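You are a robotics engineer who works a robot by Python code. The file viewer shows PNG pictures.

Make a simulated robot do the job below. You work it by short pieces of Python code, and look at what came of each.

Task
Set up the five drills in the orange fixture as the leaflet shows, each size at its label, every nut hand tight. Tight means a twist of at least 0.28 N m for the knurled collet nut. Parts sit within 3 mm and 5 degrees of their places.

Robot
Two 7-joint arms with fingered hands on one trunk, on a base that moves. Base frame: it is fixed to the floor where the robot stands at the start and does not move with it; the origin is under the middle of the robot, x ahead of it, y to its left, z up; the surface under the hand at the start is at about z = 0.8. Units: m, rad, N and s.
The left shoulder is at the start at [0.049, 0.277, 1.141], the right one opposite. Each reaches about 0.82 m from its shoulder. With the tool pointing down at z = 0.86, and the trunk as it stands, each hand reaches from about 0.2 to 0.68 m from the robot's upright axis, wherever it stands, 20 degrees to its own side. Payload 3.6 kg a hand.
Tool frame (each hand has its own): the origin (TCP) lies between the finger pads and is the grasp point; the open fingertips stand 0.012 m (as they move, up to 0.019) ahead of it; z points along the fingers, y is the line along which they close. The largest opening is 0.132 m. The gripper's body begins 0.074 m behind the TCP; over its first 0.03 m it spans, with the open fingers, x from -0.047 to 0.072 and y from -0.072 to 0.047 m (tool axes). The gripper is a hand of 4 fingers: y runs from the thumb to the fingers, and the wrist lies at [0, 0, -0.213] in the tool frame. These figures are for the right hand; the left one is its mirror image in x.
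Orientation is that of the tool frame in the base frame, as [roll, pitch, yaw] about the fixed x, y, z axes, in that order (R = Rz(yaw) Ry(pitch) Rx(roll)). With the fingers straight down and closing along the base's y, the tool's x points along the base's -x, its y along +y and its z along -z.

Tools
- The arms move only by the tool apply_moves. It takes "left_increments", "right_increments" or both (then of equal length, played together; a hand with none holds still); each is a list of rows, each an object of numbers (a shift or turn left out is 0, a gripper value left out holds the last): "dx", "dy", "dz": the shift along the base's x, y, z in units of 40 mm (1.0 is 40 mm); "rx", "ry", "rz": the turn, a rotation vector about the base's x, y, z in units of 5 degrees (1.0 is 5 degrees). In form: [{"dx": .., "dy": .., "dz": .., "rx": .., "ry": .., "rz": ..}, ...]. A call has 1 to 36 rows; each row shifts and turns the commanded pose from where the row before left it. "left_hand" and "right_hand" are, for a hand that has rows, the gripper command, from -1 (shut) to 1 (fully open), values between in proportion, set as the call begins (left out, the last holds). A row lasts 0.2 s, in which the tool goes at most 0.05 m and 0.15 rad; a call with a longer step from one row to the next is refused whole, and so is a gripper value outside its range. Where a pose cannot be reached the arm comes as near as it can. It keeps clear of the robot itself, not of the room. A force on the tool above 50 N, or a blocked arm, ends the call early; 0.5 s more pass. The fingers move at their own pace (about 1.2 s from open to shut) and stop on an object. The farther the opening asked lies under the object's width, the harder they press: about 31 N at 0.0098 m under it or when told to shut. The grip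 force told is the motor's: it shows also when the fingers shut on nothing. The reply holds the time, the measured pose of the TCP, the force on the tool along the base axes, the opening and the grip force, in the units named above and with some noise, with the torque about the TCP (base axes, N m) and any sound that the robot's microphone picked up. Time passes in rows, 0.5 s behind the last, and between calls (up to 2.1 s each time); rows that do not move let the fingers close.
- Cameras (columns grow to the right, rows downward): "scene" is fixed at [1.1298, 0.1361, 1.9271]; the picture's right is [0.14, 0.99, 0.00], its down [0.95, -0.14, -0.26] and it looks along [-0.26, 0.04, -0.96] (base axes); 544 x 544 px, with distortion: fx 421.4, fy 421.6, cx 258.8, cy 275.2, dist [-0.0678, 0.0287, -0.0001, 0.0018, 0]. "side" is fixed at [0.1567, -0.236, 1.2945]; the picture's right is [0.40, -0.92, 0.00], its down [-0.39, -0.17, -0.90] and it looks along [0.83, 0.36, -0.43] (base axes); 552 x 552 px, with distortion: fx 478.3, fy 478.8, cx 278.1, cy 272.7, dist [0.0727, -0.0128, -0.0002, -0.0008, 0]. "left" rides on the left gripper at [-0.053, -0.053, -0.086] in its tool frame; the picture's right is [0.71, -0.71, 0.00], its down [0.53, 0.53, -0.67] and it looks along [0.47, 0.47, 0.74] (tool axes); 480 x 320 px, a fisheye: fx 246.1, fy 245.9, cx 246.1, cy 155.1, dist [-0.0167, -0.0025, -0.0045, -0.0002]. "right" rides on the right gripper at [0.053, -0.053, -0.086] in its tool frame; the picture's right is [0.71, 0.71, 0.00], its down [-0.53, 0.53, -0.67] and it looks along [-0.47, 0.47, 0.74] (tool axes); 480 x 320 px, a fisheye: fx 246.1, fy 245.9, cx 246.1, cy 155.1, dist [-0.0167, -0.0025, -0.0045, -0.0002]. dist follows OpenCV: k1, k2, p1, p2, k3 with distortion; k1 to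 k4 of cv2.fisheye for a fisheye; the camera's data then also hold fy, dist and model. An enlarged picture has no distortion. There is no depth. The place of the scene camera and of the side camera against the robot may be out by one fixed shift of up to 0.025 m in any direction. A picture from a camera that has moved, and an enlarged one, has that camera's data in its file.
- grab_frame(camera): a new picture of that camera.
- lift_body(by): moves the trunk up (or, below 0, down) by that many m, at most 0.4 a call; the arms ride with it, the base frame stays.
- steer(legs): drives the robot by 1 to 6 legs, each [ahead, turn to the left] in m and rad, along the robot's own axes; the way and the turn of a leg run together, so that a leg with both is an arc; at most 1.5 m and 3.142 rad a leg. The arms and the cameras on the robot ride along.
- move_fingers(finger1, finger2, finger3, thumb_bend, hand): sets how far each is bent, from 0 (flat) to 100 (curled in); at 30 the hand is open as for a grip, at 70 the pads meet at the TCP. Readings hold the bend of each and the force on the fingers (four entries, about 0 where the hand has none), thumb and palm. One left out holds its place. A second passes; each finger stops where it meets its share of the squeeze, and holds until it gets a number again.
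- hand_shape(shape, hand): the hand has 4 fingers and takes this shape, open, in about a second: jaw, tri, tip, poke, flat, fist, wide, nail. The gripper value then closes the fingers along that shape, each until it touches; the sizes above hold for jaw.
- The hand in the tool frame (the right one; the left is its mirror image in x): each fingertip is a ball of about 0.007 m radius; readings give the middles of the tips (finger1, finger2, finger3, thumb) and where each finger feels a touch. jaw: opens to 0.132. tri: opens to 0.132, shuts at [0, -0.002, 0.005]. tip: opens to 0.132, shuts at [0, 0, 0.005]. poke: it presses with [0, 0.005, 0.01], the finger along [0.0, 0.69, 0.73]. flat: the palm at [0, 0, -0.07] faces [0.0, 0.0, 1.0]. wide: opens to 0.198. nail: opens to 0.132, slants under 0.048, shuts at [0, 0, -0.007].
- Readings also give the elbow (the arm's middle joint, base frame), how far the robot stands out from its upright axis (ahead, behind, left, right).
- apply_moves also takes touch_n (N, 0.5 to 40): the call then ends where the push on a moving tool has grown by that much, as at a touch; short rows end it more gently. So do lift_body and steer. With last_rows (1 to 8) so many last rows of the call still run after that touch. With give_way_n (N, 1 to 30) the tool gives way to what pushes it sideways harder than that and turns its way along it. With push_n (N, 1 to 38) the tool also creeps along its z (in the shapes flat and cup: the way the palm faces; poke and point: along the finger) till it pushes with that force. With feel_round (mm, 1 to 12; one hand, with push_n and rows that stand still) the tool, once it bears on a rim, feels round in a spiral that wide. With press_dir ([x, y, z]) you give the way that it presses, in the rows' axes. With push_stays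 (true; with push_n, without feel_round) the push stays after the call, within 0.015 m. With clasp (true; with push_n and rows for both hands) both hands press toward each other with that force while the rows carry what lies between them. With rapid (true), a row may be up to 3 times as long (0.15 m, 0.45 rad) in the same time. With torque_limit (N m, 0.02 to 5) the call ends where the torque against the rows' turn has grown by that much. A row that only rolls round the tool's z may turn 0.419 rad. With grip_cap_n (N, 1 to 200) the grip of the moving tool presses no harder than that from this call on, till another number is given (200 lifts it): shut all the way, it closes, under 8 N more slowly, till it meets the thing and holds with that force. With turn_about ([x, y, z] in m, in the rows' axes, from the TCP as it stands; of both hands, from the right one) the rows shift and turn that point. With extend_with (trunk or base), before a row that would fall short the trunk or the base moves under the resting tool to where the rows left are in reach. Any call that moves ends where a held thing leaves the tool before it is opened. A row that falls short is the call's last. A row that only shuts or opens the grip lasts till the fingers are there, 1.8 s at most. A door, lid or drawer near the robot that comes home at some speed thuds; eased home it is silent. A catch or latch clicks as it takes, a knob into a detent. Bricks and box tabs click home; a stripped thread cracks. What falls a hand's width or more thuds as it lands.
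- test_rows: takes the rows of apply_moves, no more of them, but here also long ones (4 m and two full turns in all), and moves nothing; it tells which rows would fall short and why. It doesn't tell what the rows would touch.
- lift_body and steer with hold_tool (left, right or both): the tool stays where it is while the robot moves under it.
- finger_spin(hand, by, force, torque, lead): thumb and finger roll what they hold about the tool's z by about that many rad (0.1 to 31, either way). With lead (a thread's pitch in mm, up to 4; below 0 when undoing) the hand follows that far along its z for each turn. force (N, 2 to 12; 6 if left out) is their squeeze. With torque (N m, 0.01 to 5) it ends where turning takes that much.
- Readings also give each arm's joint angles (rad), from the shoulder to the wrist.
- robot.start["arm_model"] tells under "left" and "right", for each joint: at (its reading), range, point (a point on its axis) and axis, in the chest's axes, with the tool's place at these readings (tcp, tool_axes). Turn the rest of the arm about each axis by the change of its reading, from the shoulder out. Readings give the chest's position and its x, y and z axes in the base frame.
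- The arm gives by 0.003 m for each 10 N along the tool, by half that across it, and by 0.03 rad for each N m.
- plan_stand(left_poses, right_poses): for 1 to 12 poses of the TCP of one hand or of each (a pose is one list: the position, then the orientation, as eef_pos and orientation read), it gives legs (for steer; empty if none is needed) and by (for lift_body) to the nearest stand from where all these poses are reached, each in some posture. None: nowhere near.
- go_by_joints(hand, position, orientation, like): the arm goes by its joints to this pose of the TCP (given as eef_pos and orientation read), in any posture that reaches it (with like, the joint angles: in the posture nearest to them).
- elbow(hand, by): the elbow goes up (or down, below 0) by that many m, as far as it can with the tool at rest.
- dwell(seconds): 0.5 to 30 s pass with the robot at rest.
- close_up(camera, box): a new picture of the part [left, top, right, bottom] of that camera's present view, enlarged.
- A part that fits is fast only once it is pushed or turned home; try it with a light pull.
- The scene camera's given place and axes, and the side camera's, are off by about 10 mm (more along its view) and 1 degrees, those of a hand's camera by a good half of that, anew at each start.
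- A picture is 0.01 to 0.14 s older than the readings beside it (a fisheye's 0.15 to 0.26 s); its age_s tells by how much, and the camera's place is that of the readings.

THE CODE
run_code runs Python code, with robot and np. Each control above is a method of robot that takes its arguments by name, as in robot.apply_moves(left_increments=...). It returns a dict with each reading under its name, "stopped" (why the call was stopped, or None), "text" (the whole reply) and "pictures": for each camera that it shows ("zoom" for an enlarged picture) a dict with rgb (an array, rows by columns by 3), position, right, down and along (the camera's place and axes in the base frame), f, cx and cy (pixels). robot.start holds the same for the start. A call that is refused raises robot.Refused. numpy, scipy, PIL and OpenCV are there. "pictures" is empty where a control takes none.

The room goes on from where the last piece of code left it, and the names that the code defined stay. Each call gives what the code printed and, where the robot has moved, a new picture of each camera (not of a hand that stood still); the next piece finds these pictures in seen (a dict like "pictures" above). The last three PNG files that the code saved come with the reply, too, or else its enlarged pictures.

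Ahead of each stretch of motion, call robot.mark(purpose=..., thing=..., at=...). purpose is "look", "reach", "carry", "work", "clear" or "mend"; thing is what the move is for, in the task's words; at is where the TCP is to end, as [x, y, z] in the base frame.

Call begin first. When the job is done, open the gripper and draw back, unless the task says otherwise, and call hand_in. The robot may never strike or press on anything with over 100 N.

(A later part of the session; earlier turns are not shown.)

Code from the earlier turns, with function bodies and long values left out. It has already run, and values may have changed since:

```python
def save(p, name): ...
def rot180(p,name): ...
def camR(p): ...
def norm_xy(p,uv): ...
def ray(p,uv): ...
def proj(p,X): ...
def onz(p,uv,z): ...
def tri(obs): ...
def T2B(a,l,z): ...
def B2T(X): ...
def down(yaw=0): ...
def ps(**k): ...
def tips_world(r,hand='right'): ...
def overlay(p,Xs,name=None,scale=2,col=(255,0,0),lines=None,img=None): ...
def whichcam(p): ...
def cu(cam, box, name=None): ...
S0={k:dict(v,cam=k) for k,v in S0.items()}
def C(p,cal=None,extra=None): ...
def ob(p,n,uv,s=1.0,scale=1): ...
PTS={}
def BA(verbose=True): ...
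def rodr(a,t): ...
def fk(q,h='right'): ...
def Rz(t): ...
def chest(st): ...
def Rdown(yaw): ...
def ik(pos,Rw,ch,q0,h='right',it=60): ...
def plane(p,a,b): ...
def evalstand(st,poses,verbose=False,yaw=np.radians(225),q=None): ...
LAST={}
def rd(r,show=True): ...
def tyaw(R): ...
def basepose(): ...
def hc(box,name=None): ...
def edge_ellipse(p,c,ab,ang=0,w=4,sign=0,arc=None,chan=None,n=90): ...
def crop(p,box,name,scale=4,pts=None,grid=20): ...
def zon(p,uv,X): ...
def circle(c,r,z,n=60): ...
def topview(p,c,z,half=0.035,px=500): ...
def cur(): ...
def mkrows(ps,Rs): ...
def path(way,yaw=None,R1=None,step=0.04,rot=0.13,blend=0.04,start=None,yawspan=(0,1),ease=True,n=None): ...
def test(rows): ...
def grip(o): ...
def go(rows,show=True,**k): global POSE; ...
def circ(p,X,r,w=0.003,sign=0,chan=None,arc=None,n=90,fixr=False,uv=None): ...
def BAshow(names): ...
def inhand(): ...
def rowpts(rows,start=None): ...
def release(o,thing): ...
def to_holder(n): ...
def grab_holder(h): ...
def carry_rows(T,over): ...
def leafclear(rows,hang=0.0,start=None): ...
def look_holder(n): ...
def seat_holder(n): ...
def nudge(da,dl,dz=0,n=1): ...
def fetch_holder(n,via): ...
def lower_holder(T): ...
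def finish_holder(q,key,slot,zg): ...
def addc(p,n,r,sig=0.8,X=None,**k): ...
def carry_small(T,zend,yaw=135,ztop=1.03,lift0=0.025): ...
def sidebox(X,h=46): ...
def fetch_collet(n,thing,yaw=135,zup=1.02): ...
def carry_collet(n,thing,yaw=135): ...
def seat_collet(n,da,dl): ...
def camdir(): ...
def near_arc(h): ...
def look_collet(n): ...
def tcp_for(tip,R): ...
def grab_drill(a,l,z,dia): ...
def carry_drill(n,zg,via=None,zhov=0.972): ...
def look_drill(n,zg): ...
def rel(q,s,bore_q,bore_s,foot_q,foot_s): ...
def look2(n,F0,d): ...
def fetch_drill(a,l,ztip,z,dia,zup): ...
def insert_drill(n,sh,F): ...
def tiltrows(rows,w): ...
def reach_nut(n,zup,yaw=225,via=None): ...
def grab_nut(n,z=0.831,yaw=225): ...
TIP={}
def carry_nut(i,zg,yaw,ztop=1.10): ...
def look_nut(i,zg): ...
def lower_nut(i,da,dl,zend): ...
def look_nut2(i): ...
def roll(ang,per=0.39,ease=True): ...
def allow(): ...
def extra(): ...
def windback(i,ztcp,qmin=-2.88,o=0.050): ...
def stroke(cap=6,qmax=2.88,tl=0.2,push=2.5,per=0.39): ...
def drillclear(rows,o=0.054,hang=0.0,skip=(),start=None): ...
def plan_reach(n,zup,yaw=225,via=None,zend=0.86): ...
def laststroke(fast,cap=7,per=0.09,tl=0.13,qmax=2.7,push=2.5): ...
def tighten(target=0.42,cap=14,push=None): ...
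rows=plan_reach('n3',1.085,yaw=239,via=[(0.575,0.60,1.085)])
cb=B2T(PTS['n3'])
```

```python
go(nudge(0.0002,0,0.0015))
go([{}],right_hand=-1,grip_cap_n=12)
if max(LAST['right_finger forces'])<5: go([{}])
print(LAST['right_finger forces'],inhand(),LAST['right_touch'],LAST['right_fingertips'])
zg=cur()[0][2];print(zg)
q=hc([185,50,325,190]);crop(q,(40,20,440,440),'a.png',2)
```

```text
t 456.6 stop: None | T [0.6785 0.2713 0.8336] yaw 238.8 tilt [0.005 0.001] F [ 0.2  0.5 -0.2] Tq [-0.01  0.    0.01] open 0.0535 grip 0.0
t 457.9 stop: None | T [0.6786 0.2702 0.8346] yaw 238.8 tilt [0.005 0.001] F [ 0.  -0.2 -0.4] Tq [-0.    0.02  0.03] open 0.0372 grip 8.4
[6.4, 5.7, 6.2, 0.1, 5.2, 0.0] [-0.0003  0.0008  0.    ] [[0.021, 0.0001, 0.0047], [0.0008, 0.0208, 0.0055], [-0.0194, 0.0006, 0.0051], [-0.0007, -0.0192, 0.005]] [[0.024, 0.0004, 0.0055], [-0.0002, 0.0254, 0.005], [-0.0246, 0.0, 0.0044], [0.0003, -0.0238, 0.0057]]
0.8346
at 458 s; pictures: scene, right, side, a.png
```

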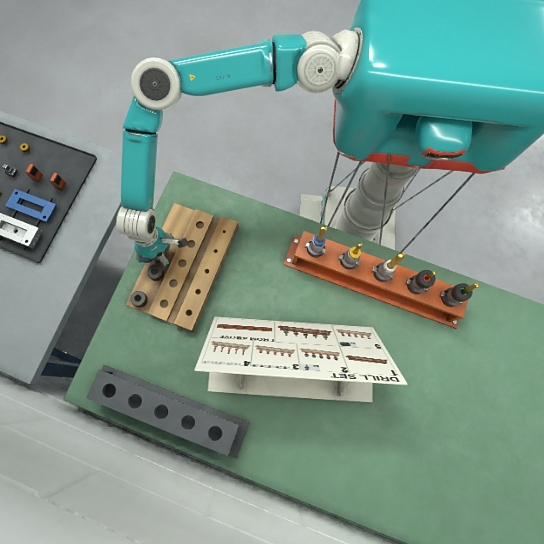

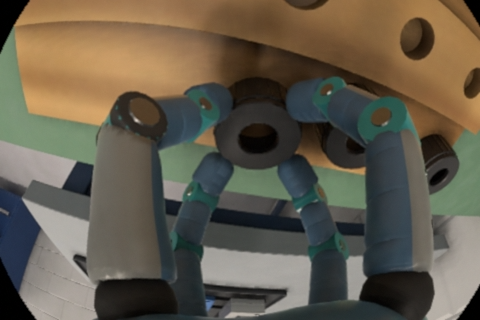

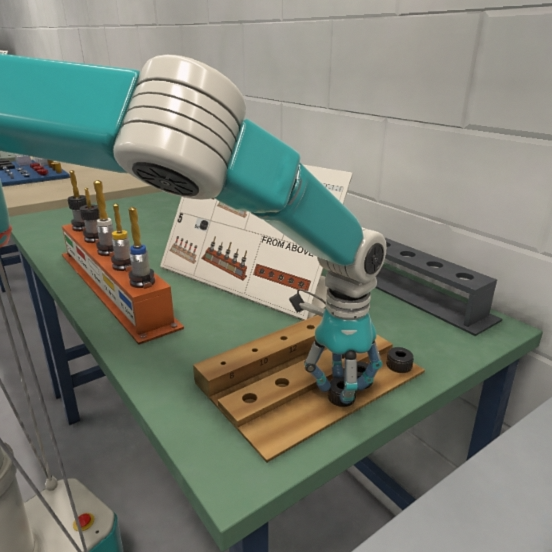

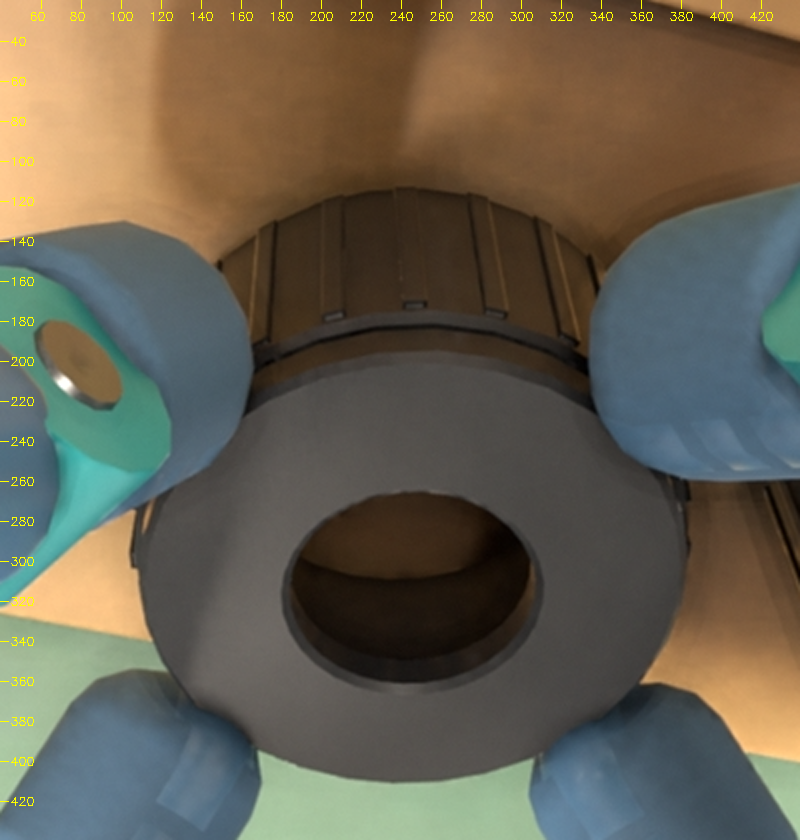

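```python
T=B2T(TIP[3]);robot.mark(purpose='carry',thing='collet nut',at=list(T2B(T[0],T[1],0.974)))
go(nudge(0,0,0.016,2))
print(LAST['right_finger forces'],inhand(),LAST['right_touch'],LAST['right_fingertips'])
q=hc([185,50,325,190]);crop(q,(40,20,440,440),'a.png',2)
```

```text
t 459.1 stop: stopped in row 2 (right hand): the held thing left the tool; the commanded pose is now the measured one | T [0.6782 0.2703 0.8499] yaw 238.8 tilt [0.005 0.001] F [-0.4 -0.   0.6] Tq [-0.02 -0.   -0.02] open 0.0182 grip 0.0
[0.1, 0.0, 0.0, 0.1, 0.1, 0.1] [ 0.0003 -0.0003  0.    ] [[0.021, 0.0001, 0.0047], [0.0008, 0.0208, 0.0055], [-0.0194, 0.0006, 0.0051], [-0.0007, -0.0192, 0.005]] [[0.0144, -0.0008, 0.0046], [-0.0002, 0.0149, 0.0049], [-0.0139, -0.0011, 0.0056], [-0.0003, -0.0156, 0.0053]]
at 459 s; pictures: scene, right, side, a.png
```

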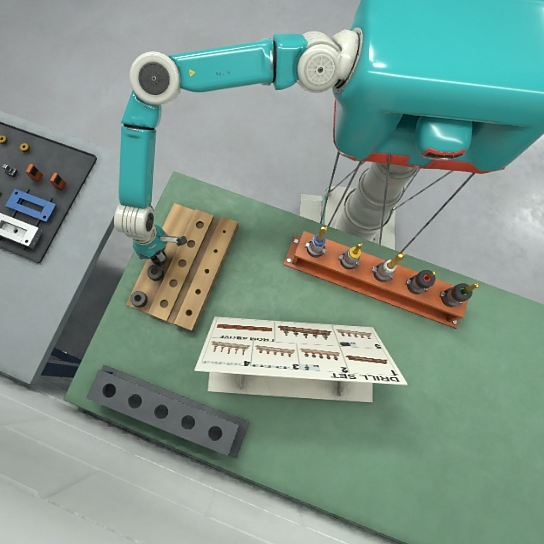

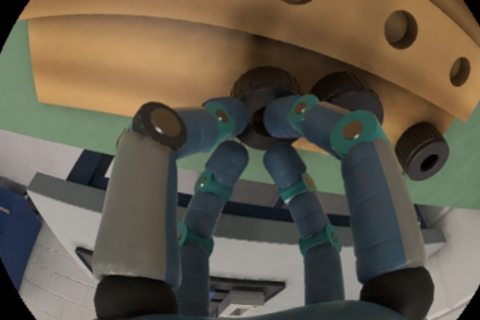

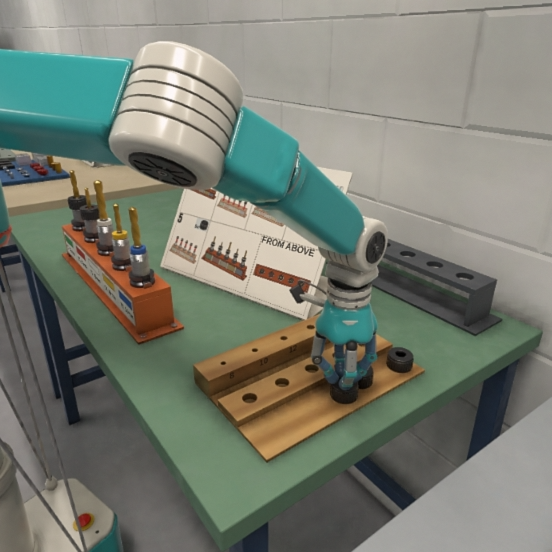

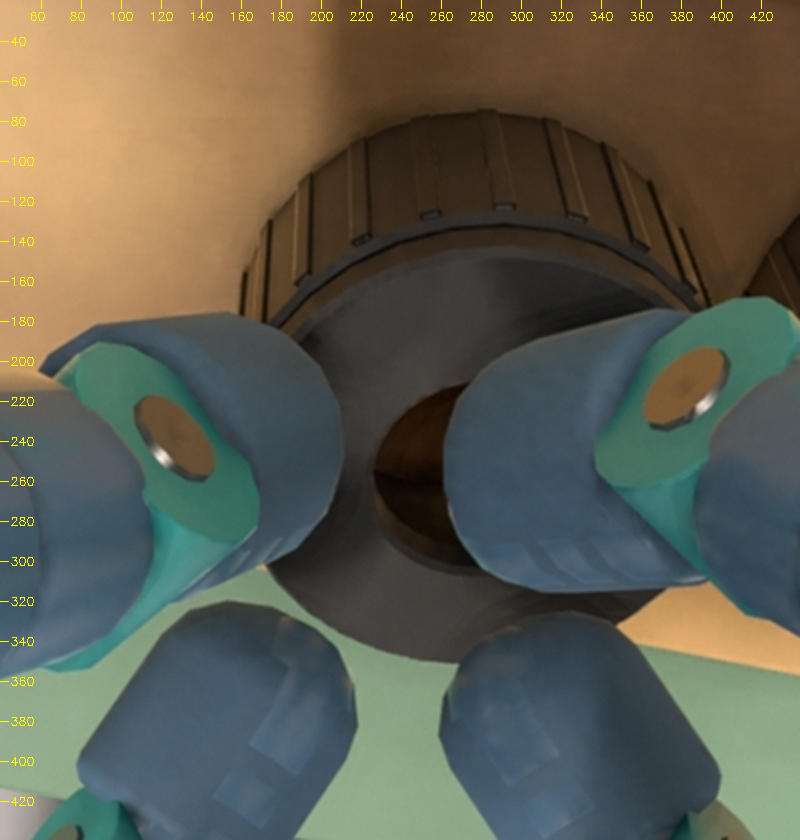

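```python
print(LAST['text'][:300]);print([l for l in LAST['text'].split('\n') if 'sound' in l or 'heard' in l])
q=hc([180,20,460,205]);save(q,'q.png')
overlay(C(q),[PTS['n3'],PTS['n4'],PTS['n5']],'a.png')
s=cu('side',sidebox(PTS['n4'],46));s2=dict(s,rgb=np.clip(255*(s['rgb']/255.)**0.55,0,255).astype(np.uint8))
overlay(C(s2),[PTS['n%d'%i] for i in range(3,6)],'b.png')
u=proj(C(S0['scene']),PTS['n4'])[0];c=cu('scene',[u[0]-45,u[1]-45,u[0]+45,u[1]+45]);overlay(C(c),[PTS['n%d'%i] for i in range(3,6)],'c.png')
```

```text
time_s: 459.1
left_eef_pos: [0.9029, 1.0139, 1.133]
left_orientation: [3.141, -0.003, -2.871]
left_contact_force: [0.2, 0.3, 0.1]
left_ft_torque: [-0.02, 0.01, -0.02]
left_opening: 0.1319
left_grip_force: 0.1
left_shape: jaw
left_bend: [30.0, 30.0, 30.0, 30.0]
left_finger forces: [0.0, 0.0, 0.1, 0.1
[]
at 460 s; pictures: a.png, b.png, c.png
```

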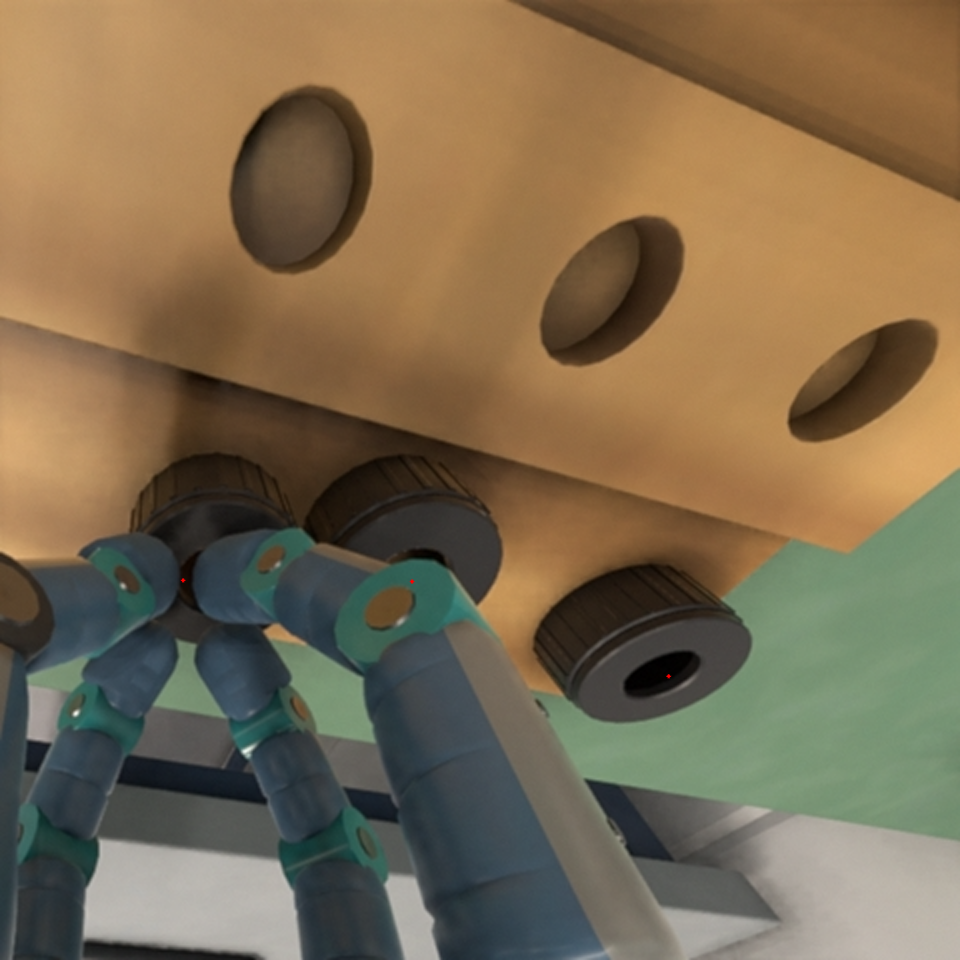

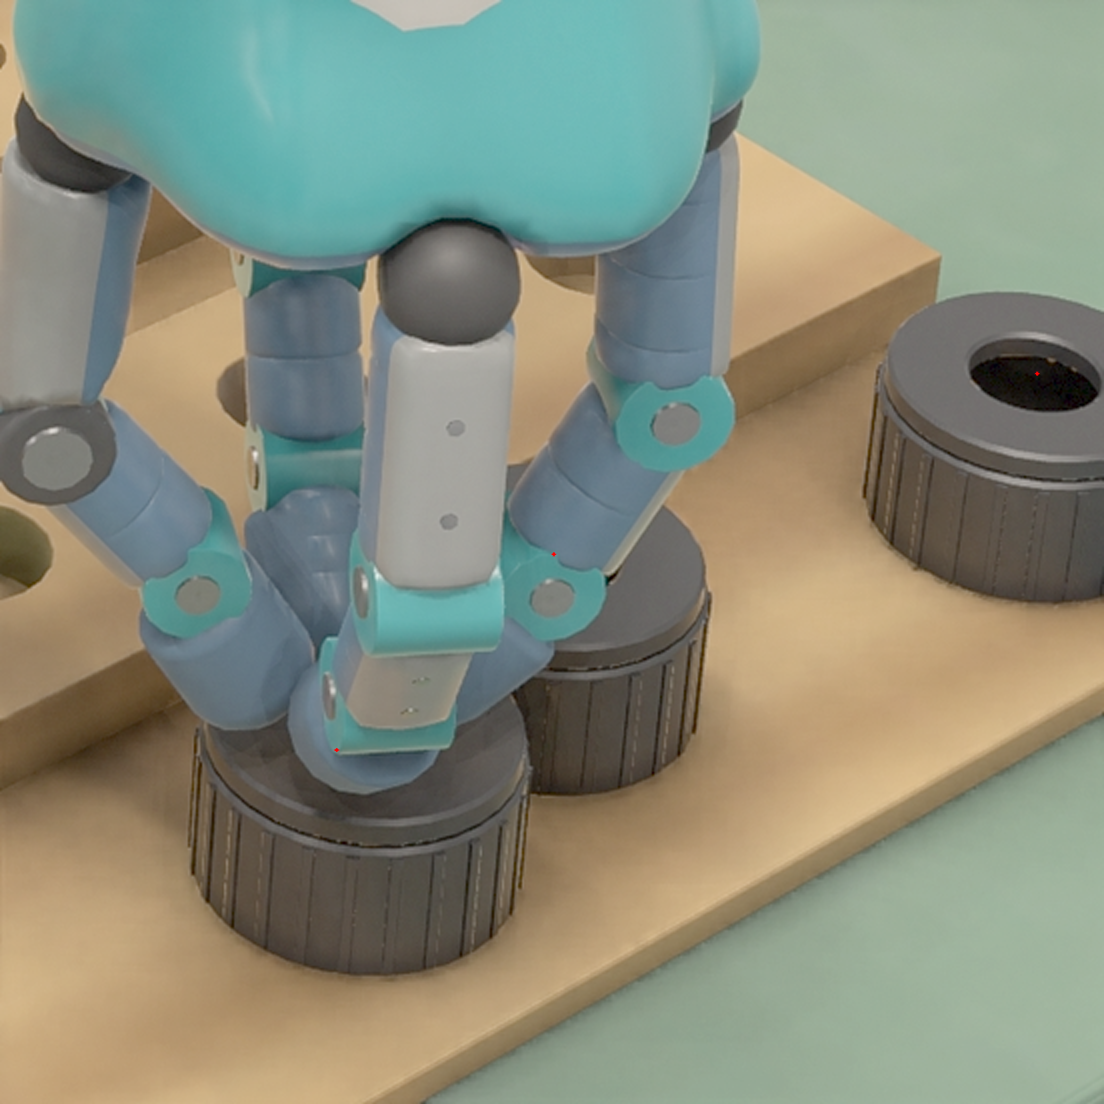

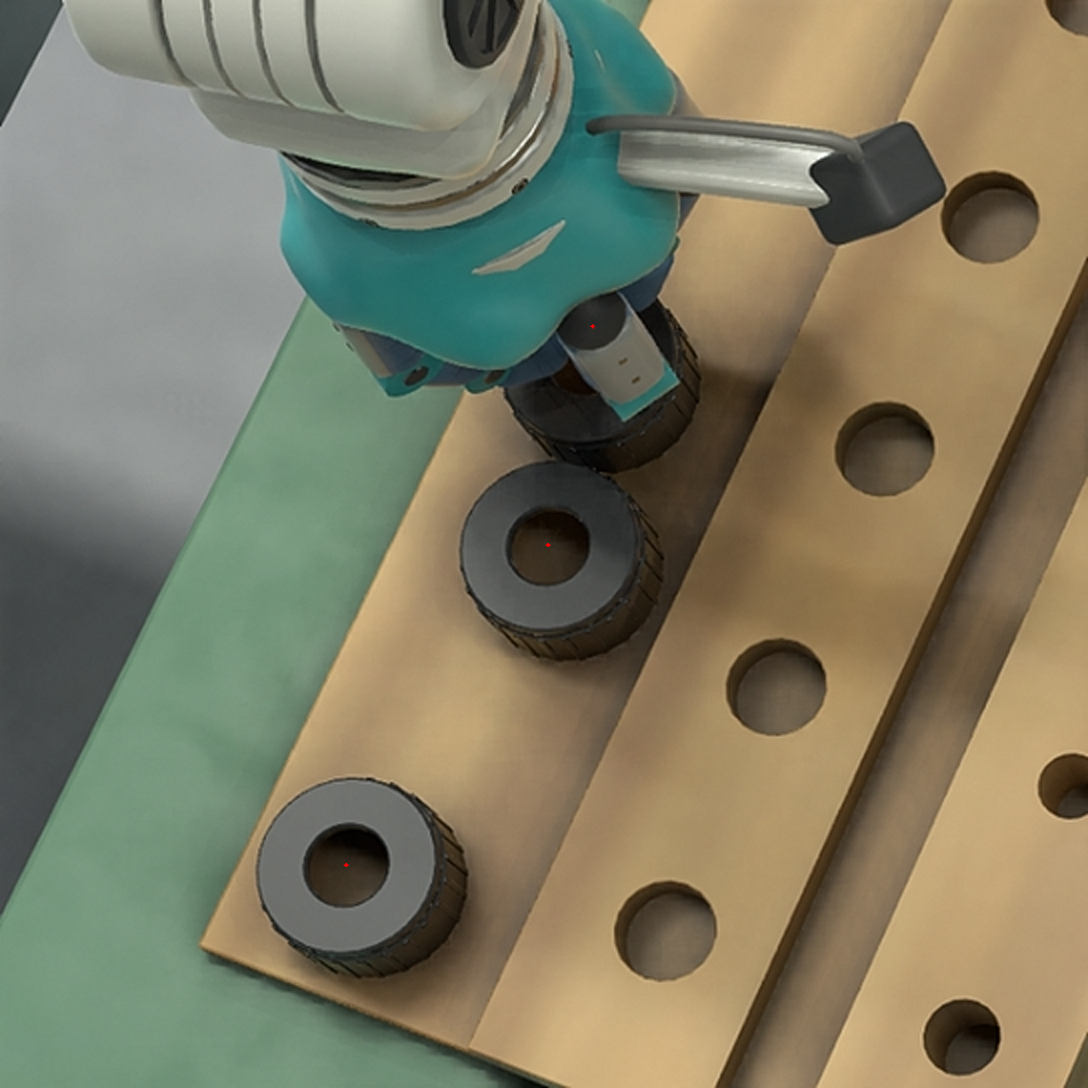

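```python
q=hc([205,50,335,180])
X0=T2B(0.685,0.2715,0.8312)
u,Y,r,px=circ(s,X0-[0,0,0.0237],0.020,0.003,1,arc=lambda d:150<d<300,fixr=True);print('side bottom',B2T(Y),len(px))
u,Y5,r,px5=circ(s,PTS['n5']-[0,0,0.0237],0.020,0.003,1,arc=lambda d:150<d<300,fixr=True);print('side bottom n5',B2T(Y5),B2T(PTS['n5']),len(px5))
u,Y2,r,px2=circ(q,X0,0.0089,0.002,1,arc=lambda d:130<d<290,fixr=True);print('hand hole',B2T(Y2),len(px2))
u,Y3,r,px3=circ(c,X0,0.019,0.003,0,arc=lambda d:d>280 or d<20,fixr=True);print('scene',B2T(Y3),len(px3))
ang=np.linspace(0,2*np.pi,40);ring=lambda X,r:[X+r*np.array([np.cos(t),np.sin(t),0]) for t in ang]
overlay(C(q),ring(X0,0.0089)+ring(X0,0.019),'a.png');overlay(C(s2),ring(X0,0.019)+ring(X0-[0,0,0.0237],0.02),'b.png')
```

```text
side bottom [0.6858 0.2721 0.8075] 34
side bottom n5 [0.8119 0.2729 0.8075] [0.8122 0.2726 0.8312] 23
hand hole [0.6861 0.2709 0.8312] 28
scene [0.6872 0.2718 0.8312] 13
at 460 s; pictures: a.png, b.png
```

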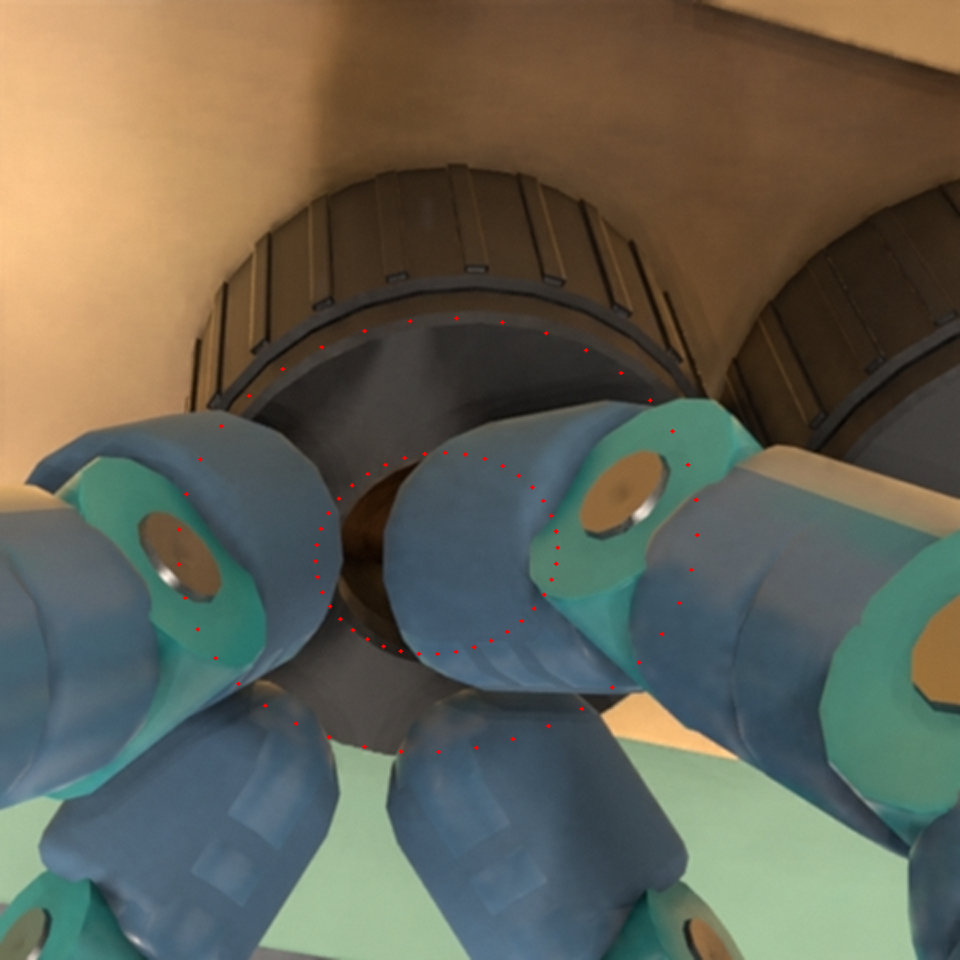

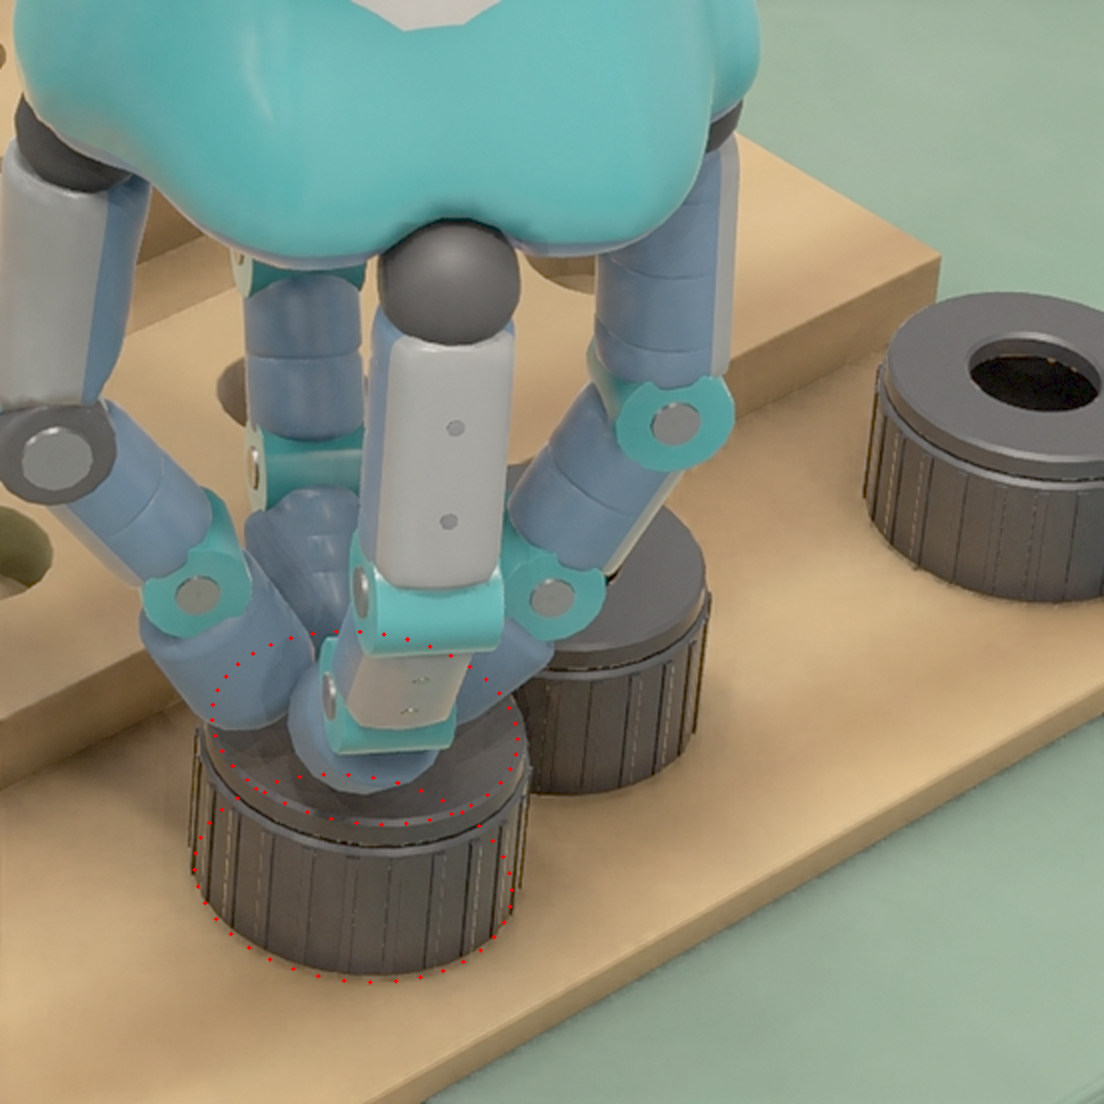

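```python
PTS['n3']=T2B(0.6862,0.2716,0.8312);cb=B2T(PTS['n3'])
robot.mark(purpose='mend',thing='collet nut',at=list(T2B(cb[0],cb[1],0.832)))
c=B2T(cur()[0])
go(nudge(cb[0]-c[0],cb[1]-c[1],0,2),right_hand=grip(0.051))
go(path([(cb[0],cb[1],0.842),(cb[0],cb[1],0.8318)],yaw=239,n=3,blend=0.004),touch_n=4)
print(LAST['right_finger forces'])
```

```text
t 460.5 stop: None | T [0.6859 0.2717 0.8514] yaw 238.8 tilt [0.005 0.001] F [-0.   0.4  0.2] Tq [ 0.01  0.   -0.01] open 0.0505 grip 0.1
t 461.7 stop: None | T [0.6861 0.2708 0.8307] yaw 239.0 tilt [0.003 0.002] F [-0.2 -0.6  0.1] Tq [-0.02 -0.01 -0.01] open 0.0511 grip 0.0
[0.0, 0.0, 0.1, 0.1, 0.0, 0.1]
at 462 s; pictures: scene, right, side
```

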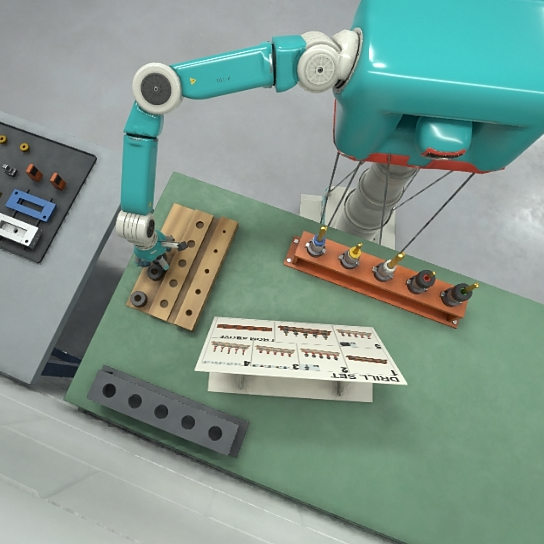

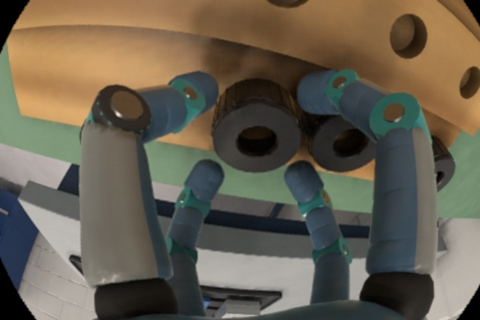

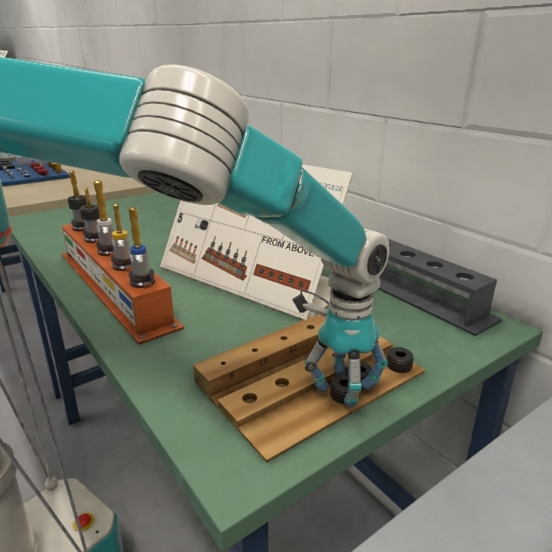

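```python
go([{},{}],right_hand=-1,grip_cap_n=12)
print(LAST['right_finger forces'],inhand(),LAST['right_touch'],LAST['right_fingertips'])
zg=cur()[0][2];print(zg)
q=hc([185,50,325,190]);crop(q,(40,20,440,440),'a.png',2)
```

```text
t 463.0 stop: None | T [0.6864 0.2706 0.8306] yaw 238.8 tilt [0.005 0.001] F [ 0.1 -0.6 -0.6] Tq [ 0.   -0.02 -0.01] open 0.0364 grip 11.7
[10.6, 9.9, 10.7, 0.0, 10.9, 0.1] [ 0.0005 -0.0003  0.    ] [[0.0197, -0.0005, 0.0055], [0.0006, 0.0195, 0.0049], [-0.0198, 0.0005, 0.0049], [0.0001, -0.0201, 0.0052]] [[0.0246, -0.0002, 0.0049], [0.0001, 0.0236, 0.0047], [-0.0236, 0.0004, 0.0054], [-0.0001, -0.0242, 0.0046]]
0.8306
at 463 s; pictures: scene, right, side, a.png
```

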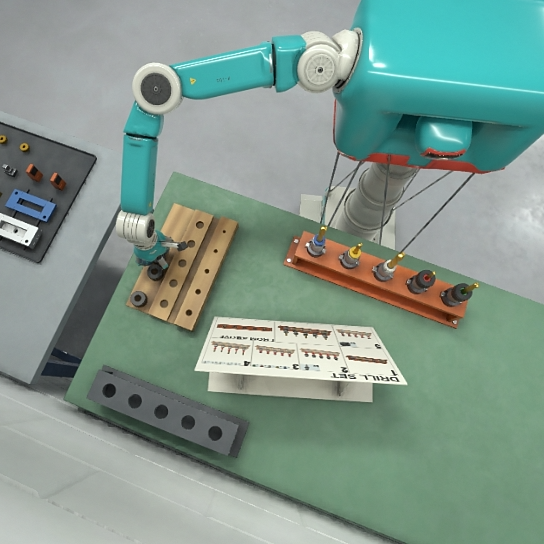

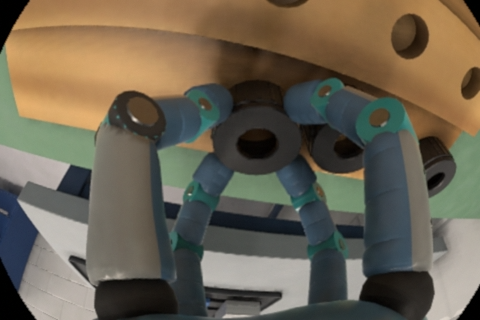

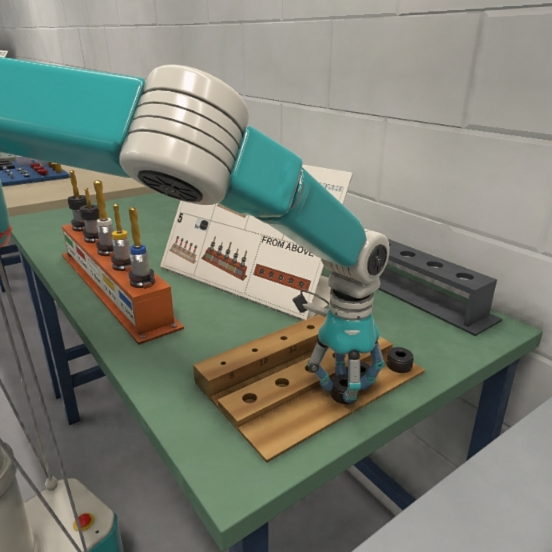

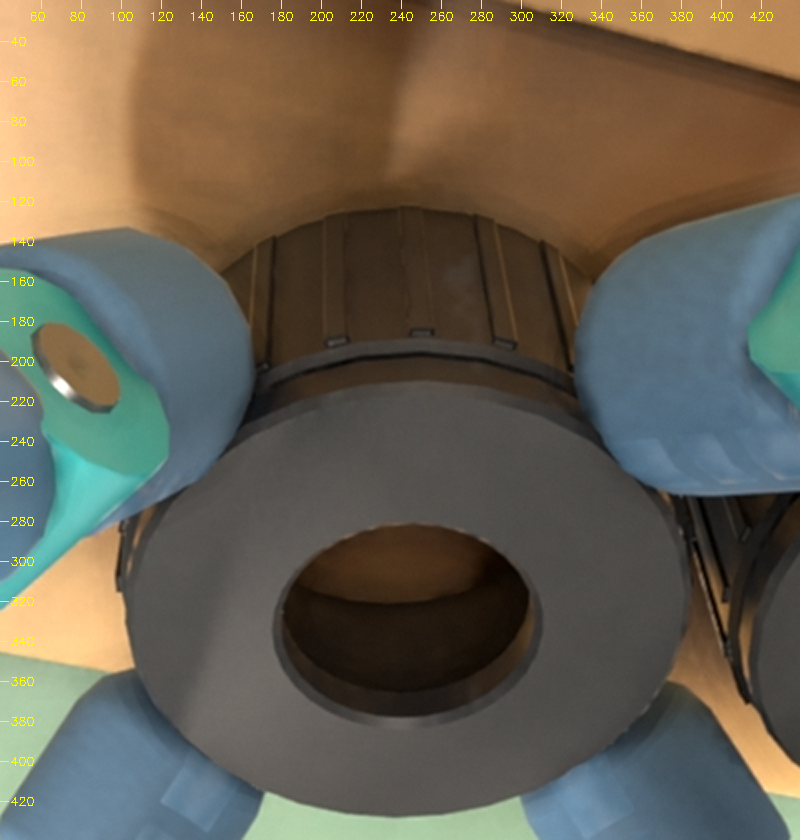

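```python
rows=carry_nut(4,zg,315,ztop=1.085);dc=drillclear(rows,0.04,zg-0.8075);print(dc);assert min(dc[3],dc[5])>0.015
T=B2T(TIP[4]);robot.mark(purpose='carry',thing='collet nut',at=list(T2B(T[0],T[1],0.9685)))
go(rows)
q,s=look_nut(4,zg)
```

```text
24 rows: every row is in reach
right fingertips at the last pose, as now bent (base frame): [[0.832, 0.411, 0.949], [0.862, 0.394, 0.949], [0.845, 0.365, 0.949], [0.815, 0.382, 0.949]]
{1: 0.226, 2: 0.143, 3: 0.051, 4: -0.003, 5: 0.032}
t 467.6 stop: None | T [0.5358 0.7543 1.0469] yaw 315.1 tilt [-0.    -0.003] F [ 0.2 -0.5 -1.1] Tq [ 0.01 -0.02  0.  ] open 0.0362 grip 12.0
nut by fingers [0.5349 0.7552 1.0469] tip [0.5334 0.7526 1.0165] [1.368, 0.824, -1.112, 2.201, -1.536, 1.667, -2.014]
nut hole [0.5351 0.7538 1.0475] 0.008985857761302318 60
at 468 s; pictures: scene, right, side, a.png, b.png
```

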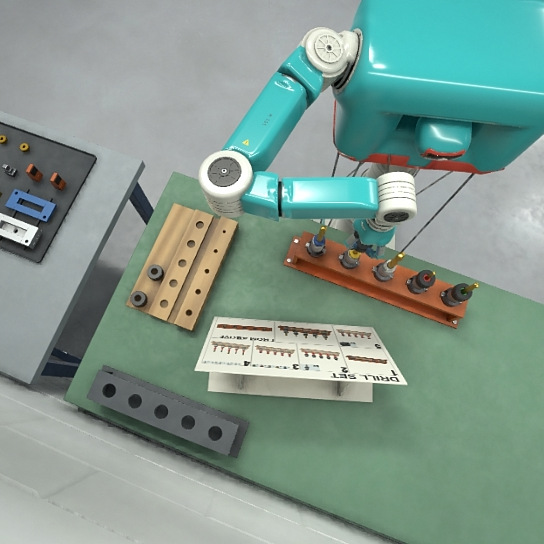

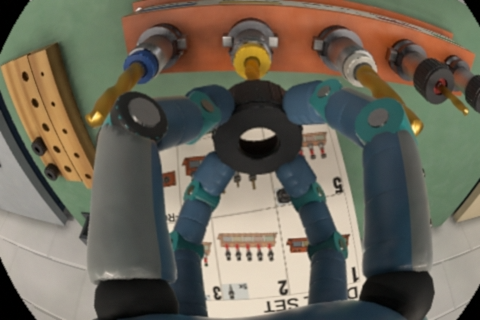

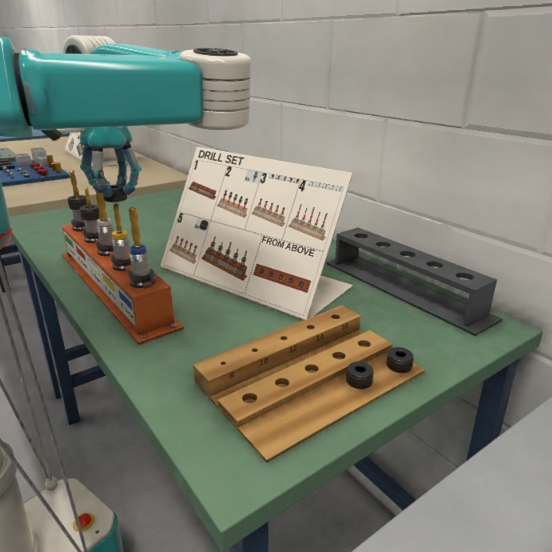

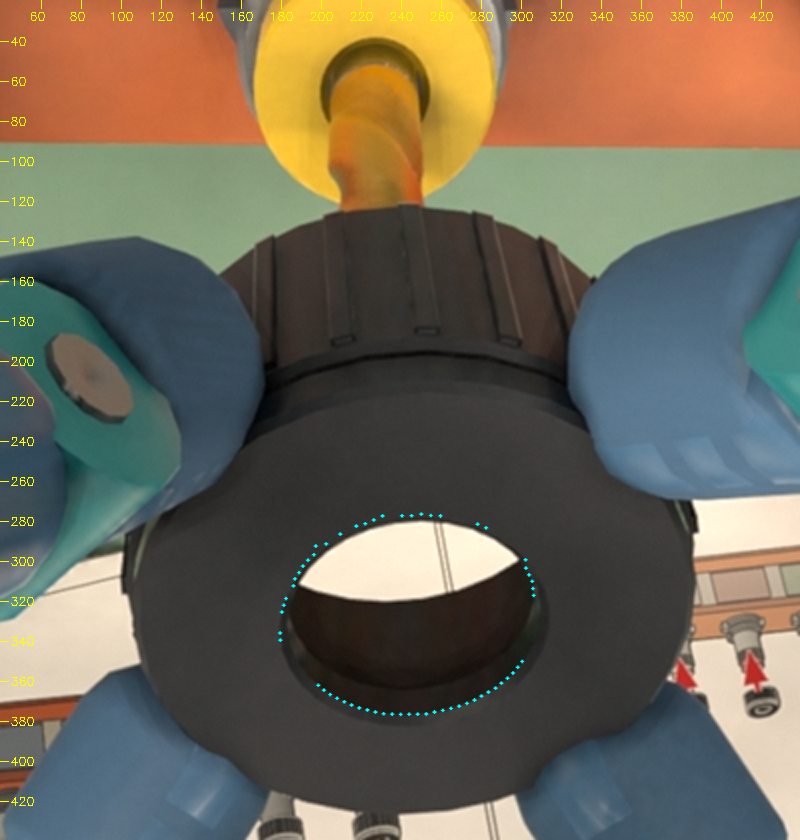

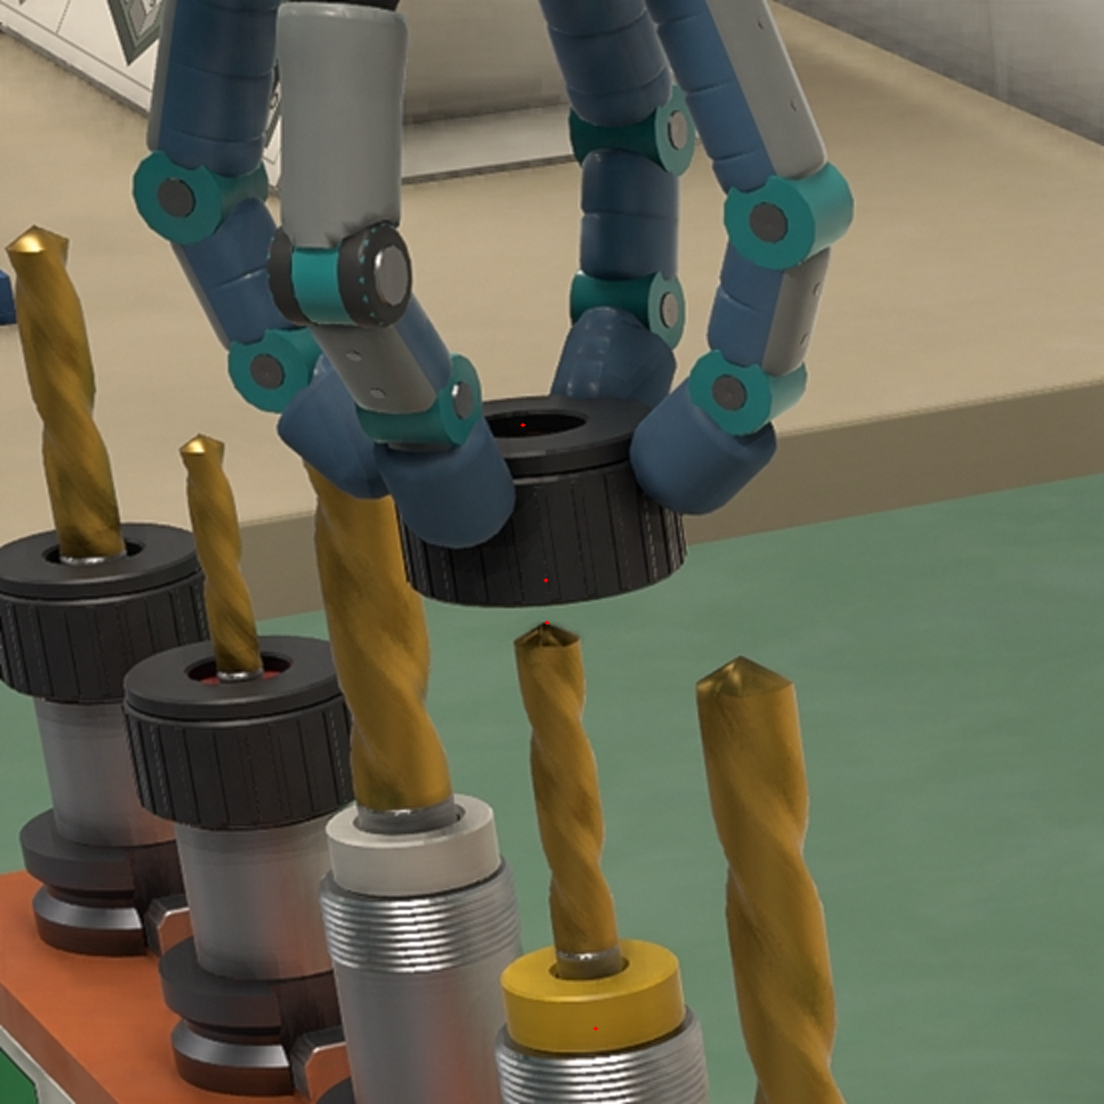

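```python
lower_nut(4,-0.003,-0.0015,0.974)
q,s=look_nut2(4)
```

```text
t 471.3 stop: None | T [0.533  0.7516 0.9729] yaw 315.1 tilt [-0.    -0.003] F [-0.8  1.  -0.9] Tq [-0.03  0.02  0.02] open 0.0357 grip 12.2
nut by fingers [0.5321 0.7525 0.9729] mouth [0.5316 0.7527 0.9484]
at 471 s; pictures: scene, right, side, a.png, b.png
```

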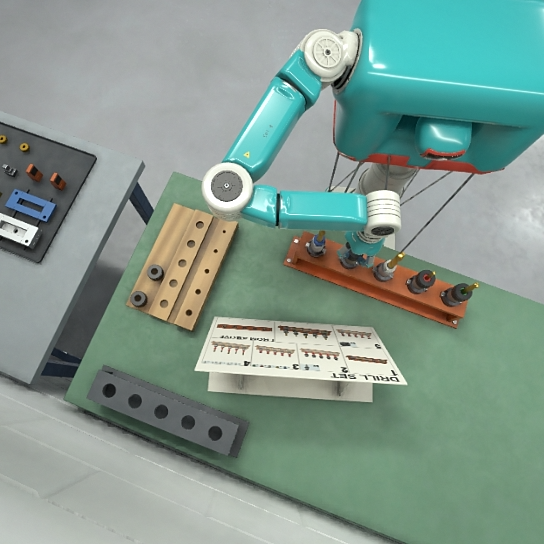

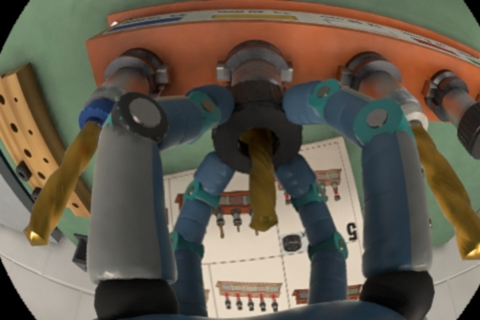

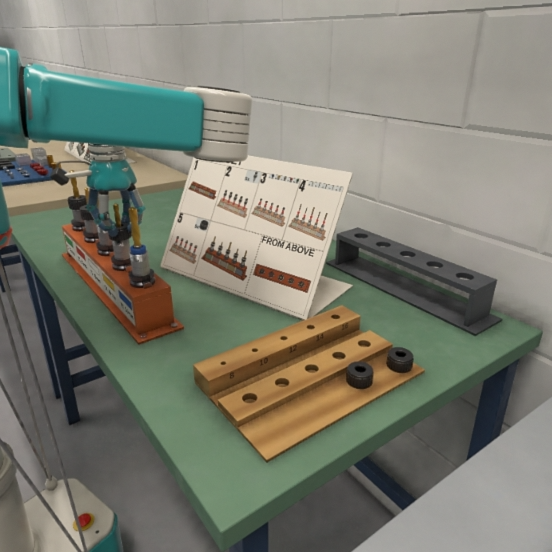

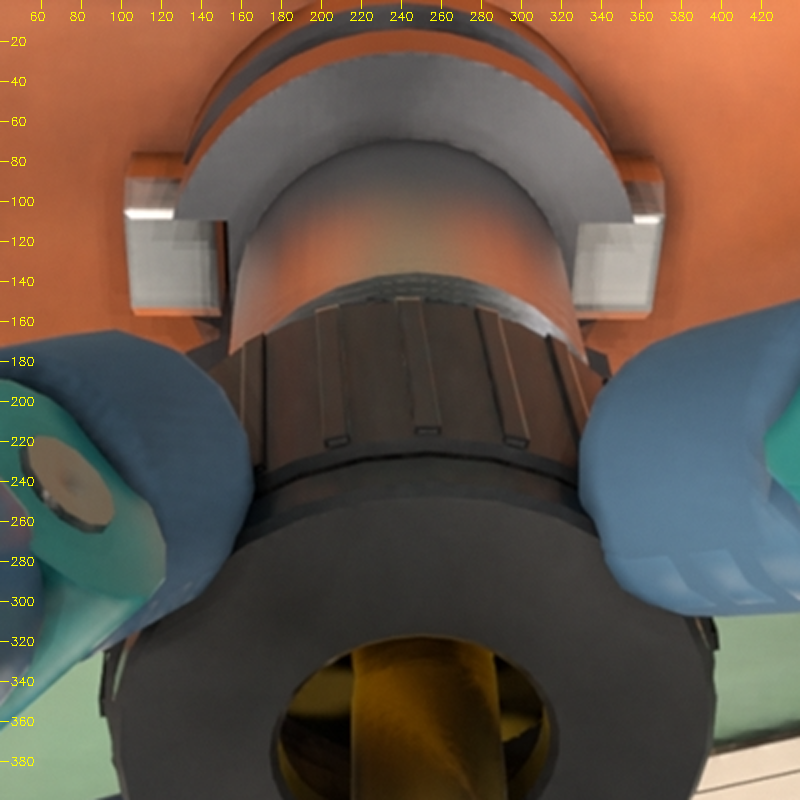

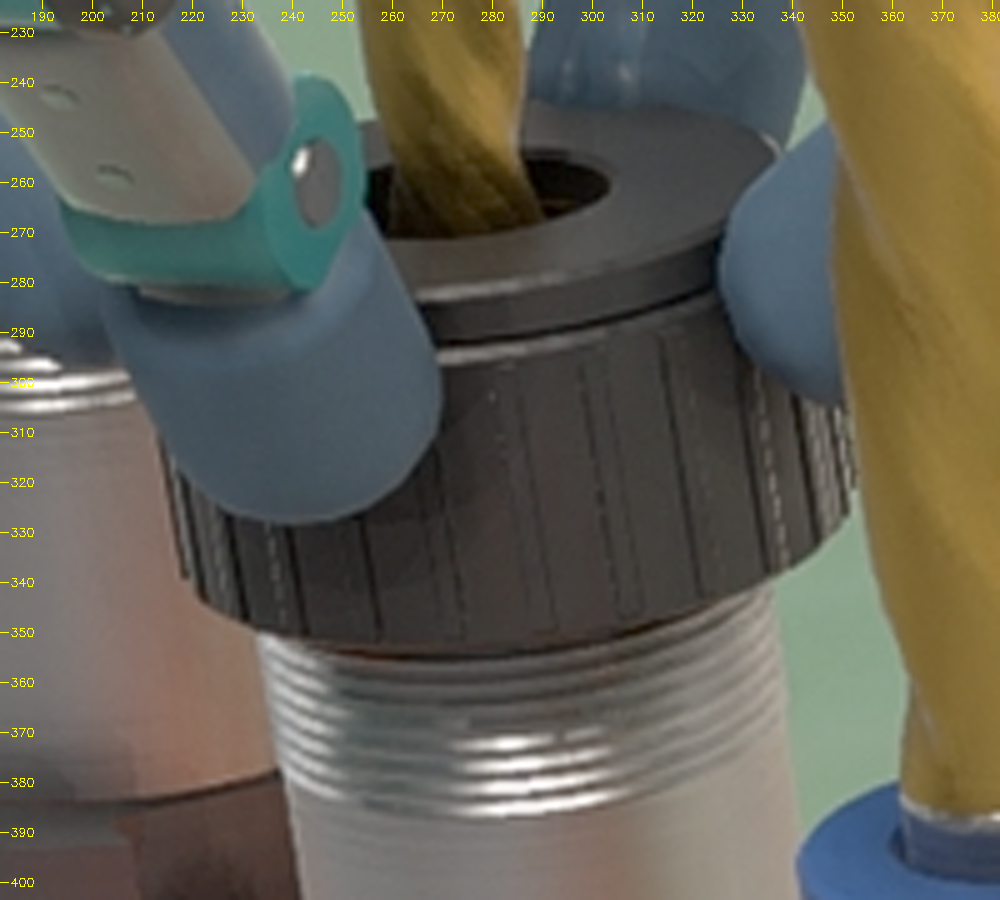

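```python
go(nudge(-0.0005,0.0003,-0.009,6),touch_n=3.5)
top=cur()[0][2]-(zg-0.8312);print('top',top,LAST['right_finger forces'])
if 0.9675<top<0.9705:
    robot.mark(purpose='work',thing='collet nut on T4',at=list(T2B(0.5316,0.7527,0.963)))
    q0=LAST['right_joint angles'][6]
    go(roll(2.88-q0),push_n=5,torque_limit=0.25);extra()
    turns=(LAST['right_joint angles'][6]-q0)/2/np.pi;top=0.969-0.0015*turns;print(turns,top)
q,s=look_nut2(4)
```

```text
t 472.9 stop: stopped in row 6 (right hand): the force on the tool changed by as much as was asked; the commanded pose now lies on the row's line, as far along as the tool got | T [0.5323 0.752  0.9681] yaw 315.1 tilt [ 0.001 -0.002] F [ 0.7 -0.   0. ] Tq [ 0.06 -0.    0.02] open 0.0357 grip 11.9
top 0.9687 [11.9, 10.8, 10.5, 0.1, 10.2, 0.0]
t 476.2 stop: None | T [0.5318 0.7524 0.9681] yaw 34.0 tilt [ 0. -0.] F [ 1.2 -1.1  3.3] Tq [0.02 0.04 0.03] open 0.0357 grip 12.5
     | q7 2.758 fing [11.7, 10.8, 11.2, 0.0, 10.9, 0.0]
0.7609197829223517 0.9678586203256164
nut by fingers [0.5317 0.7524 0.9681] mouth [0.5316 0.7527 0.9484]
at 476 s; pictures: scene, right, side, a.png, b.png
```

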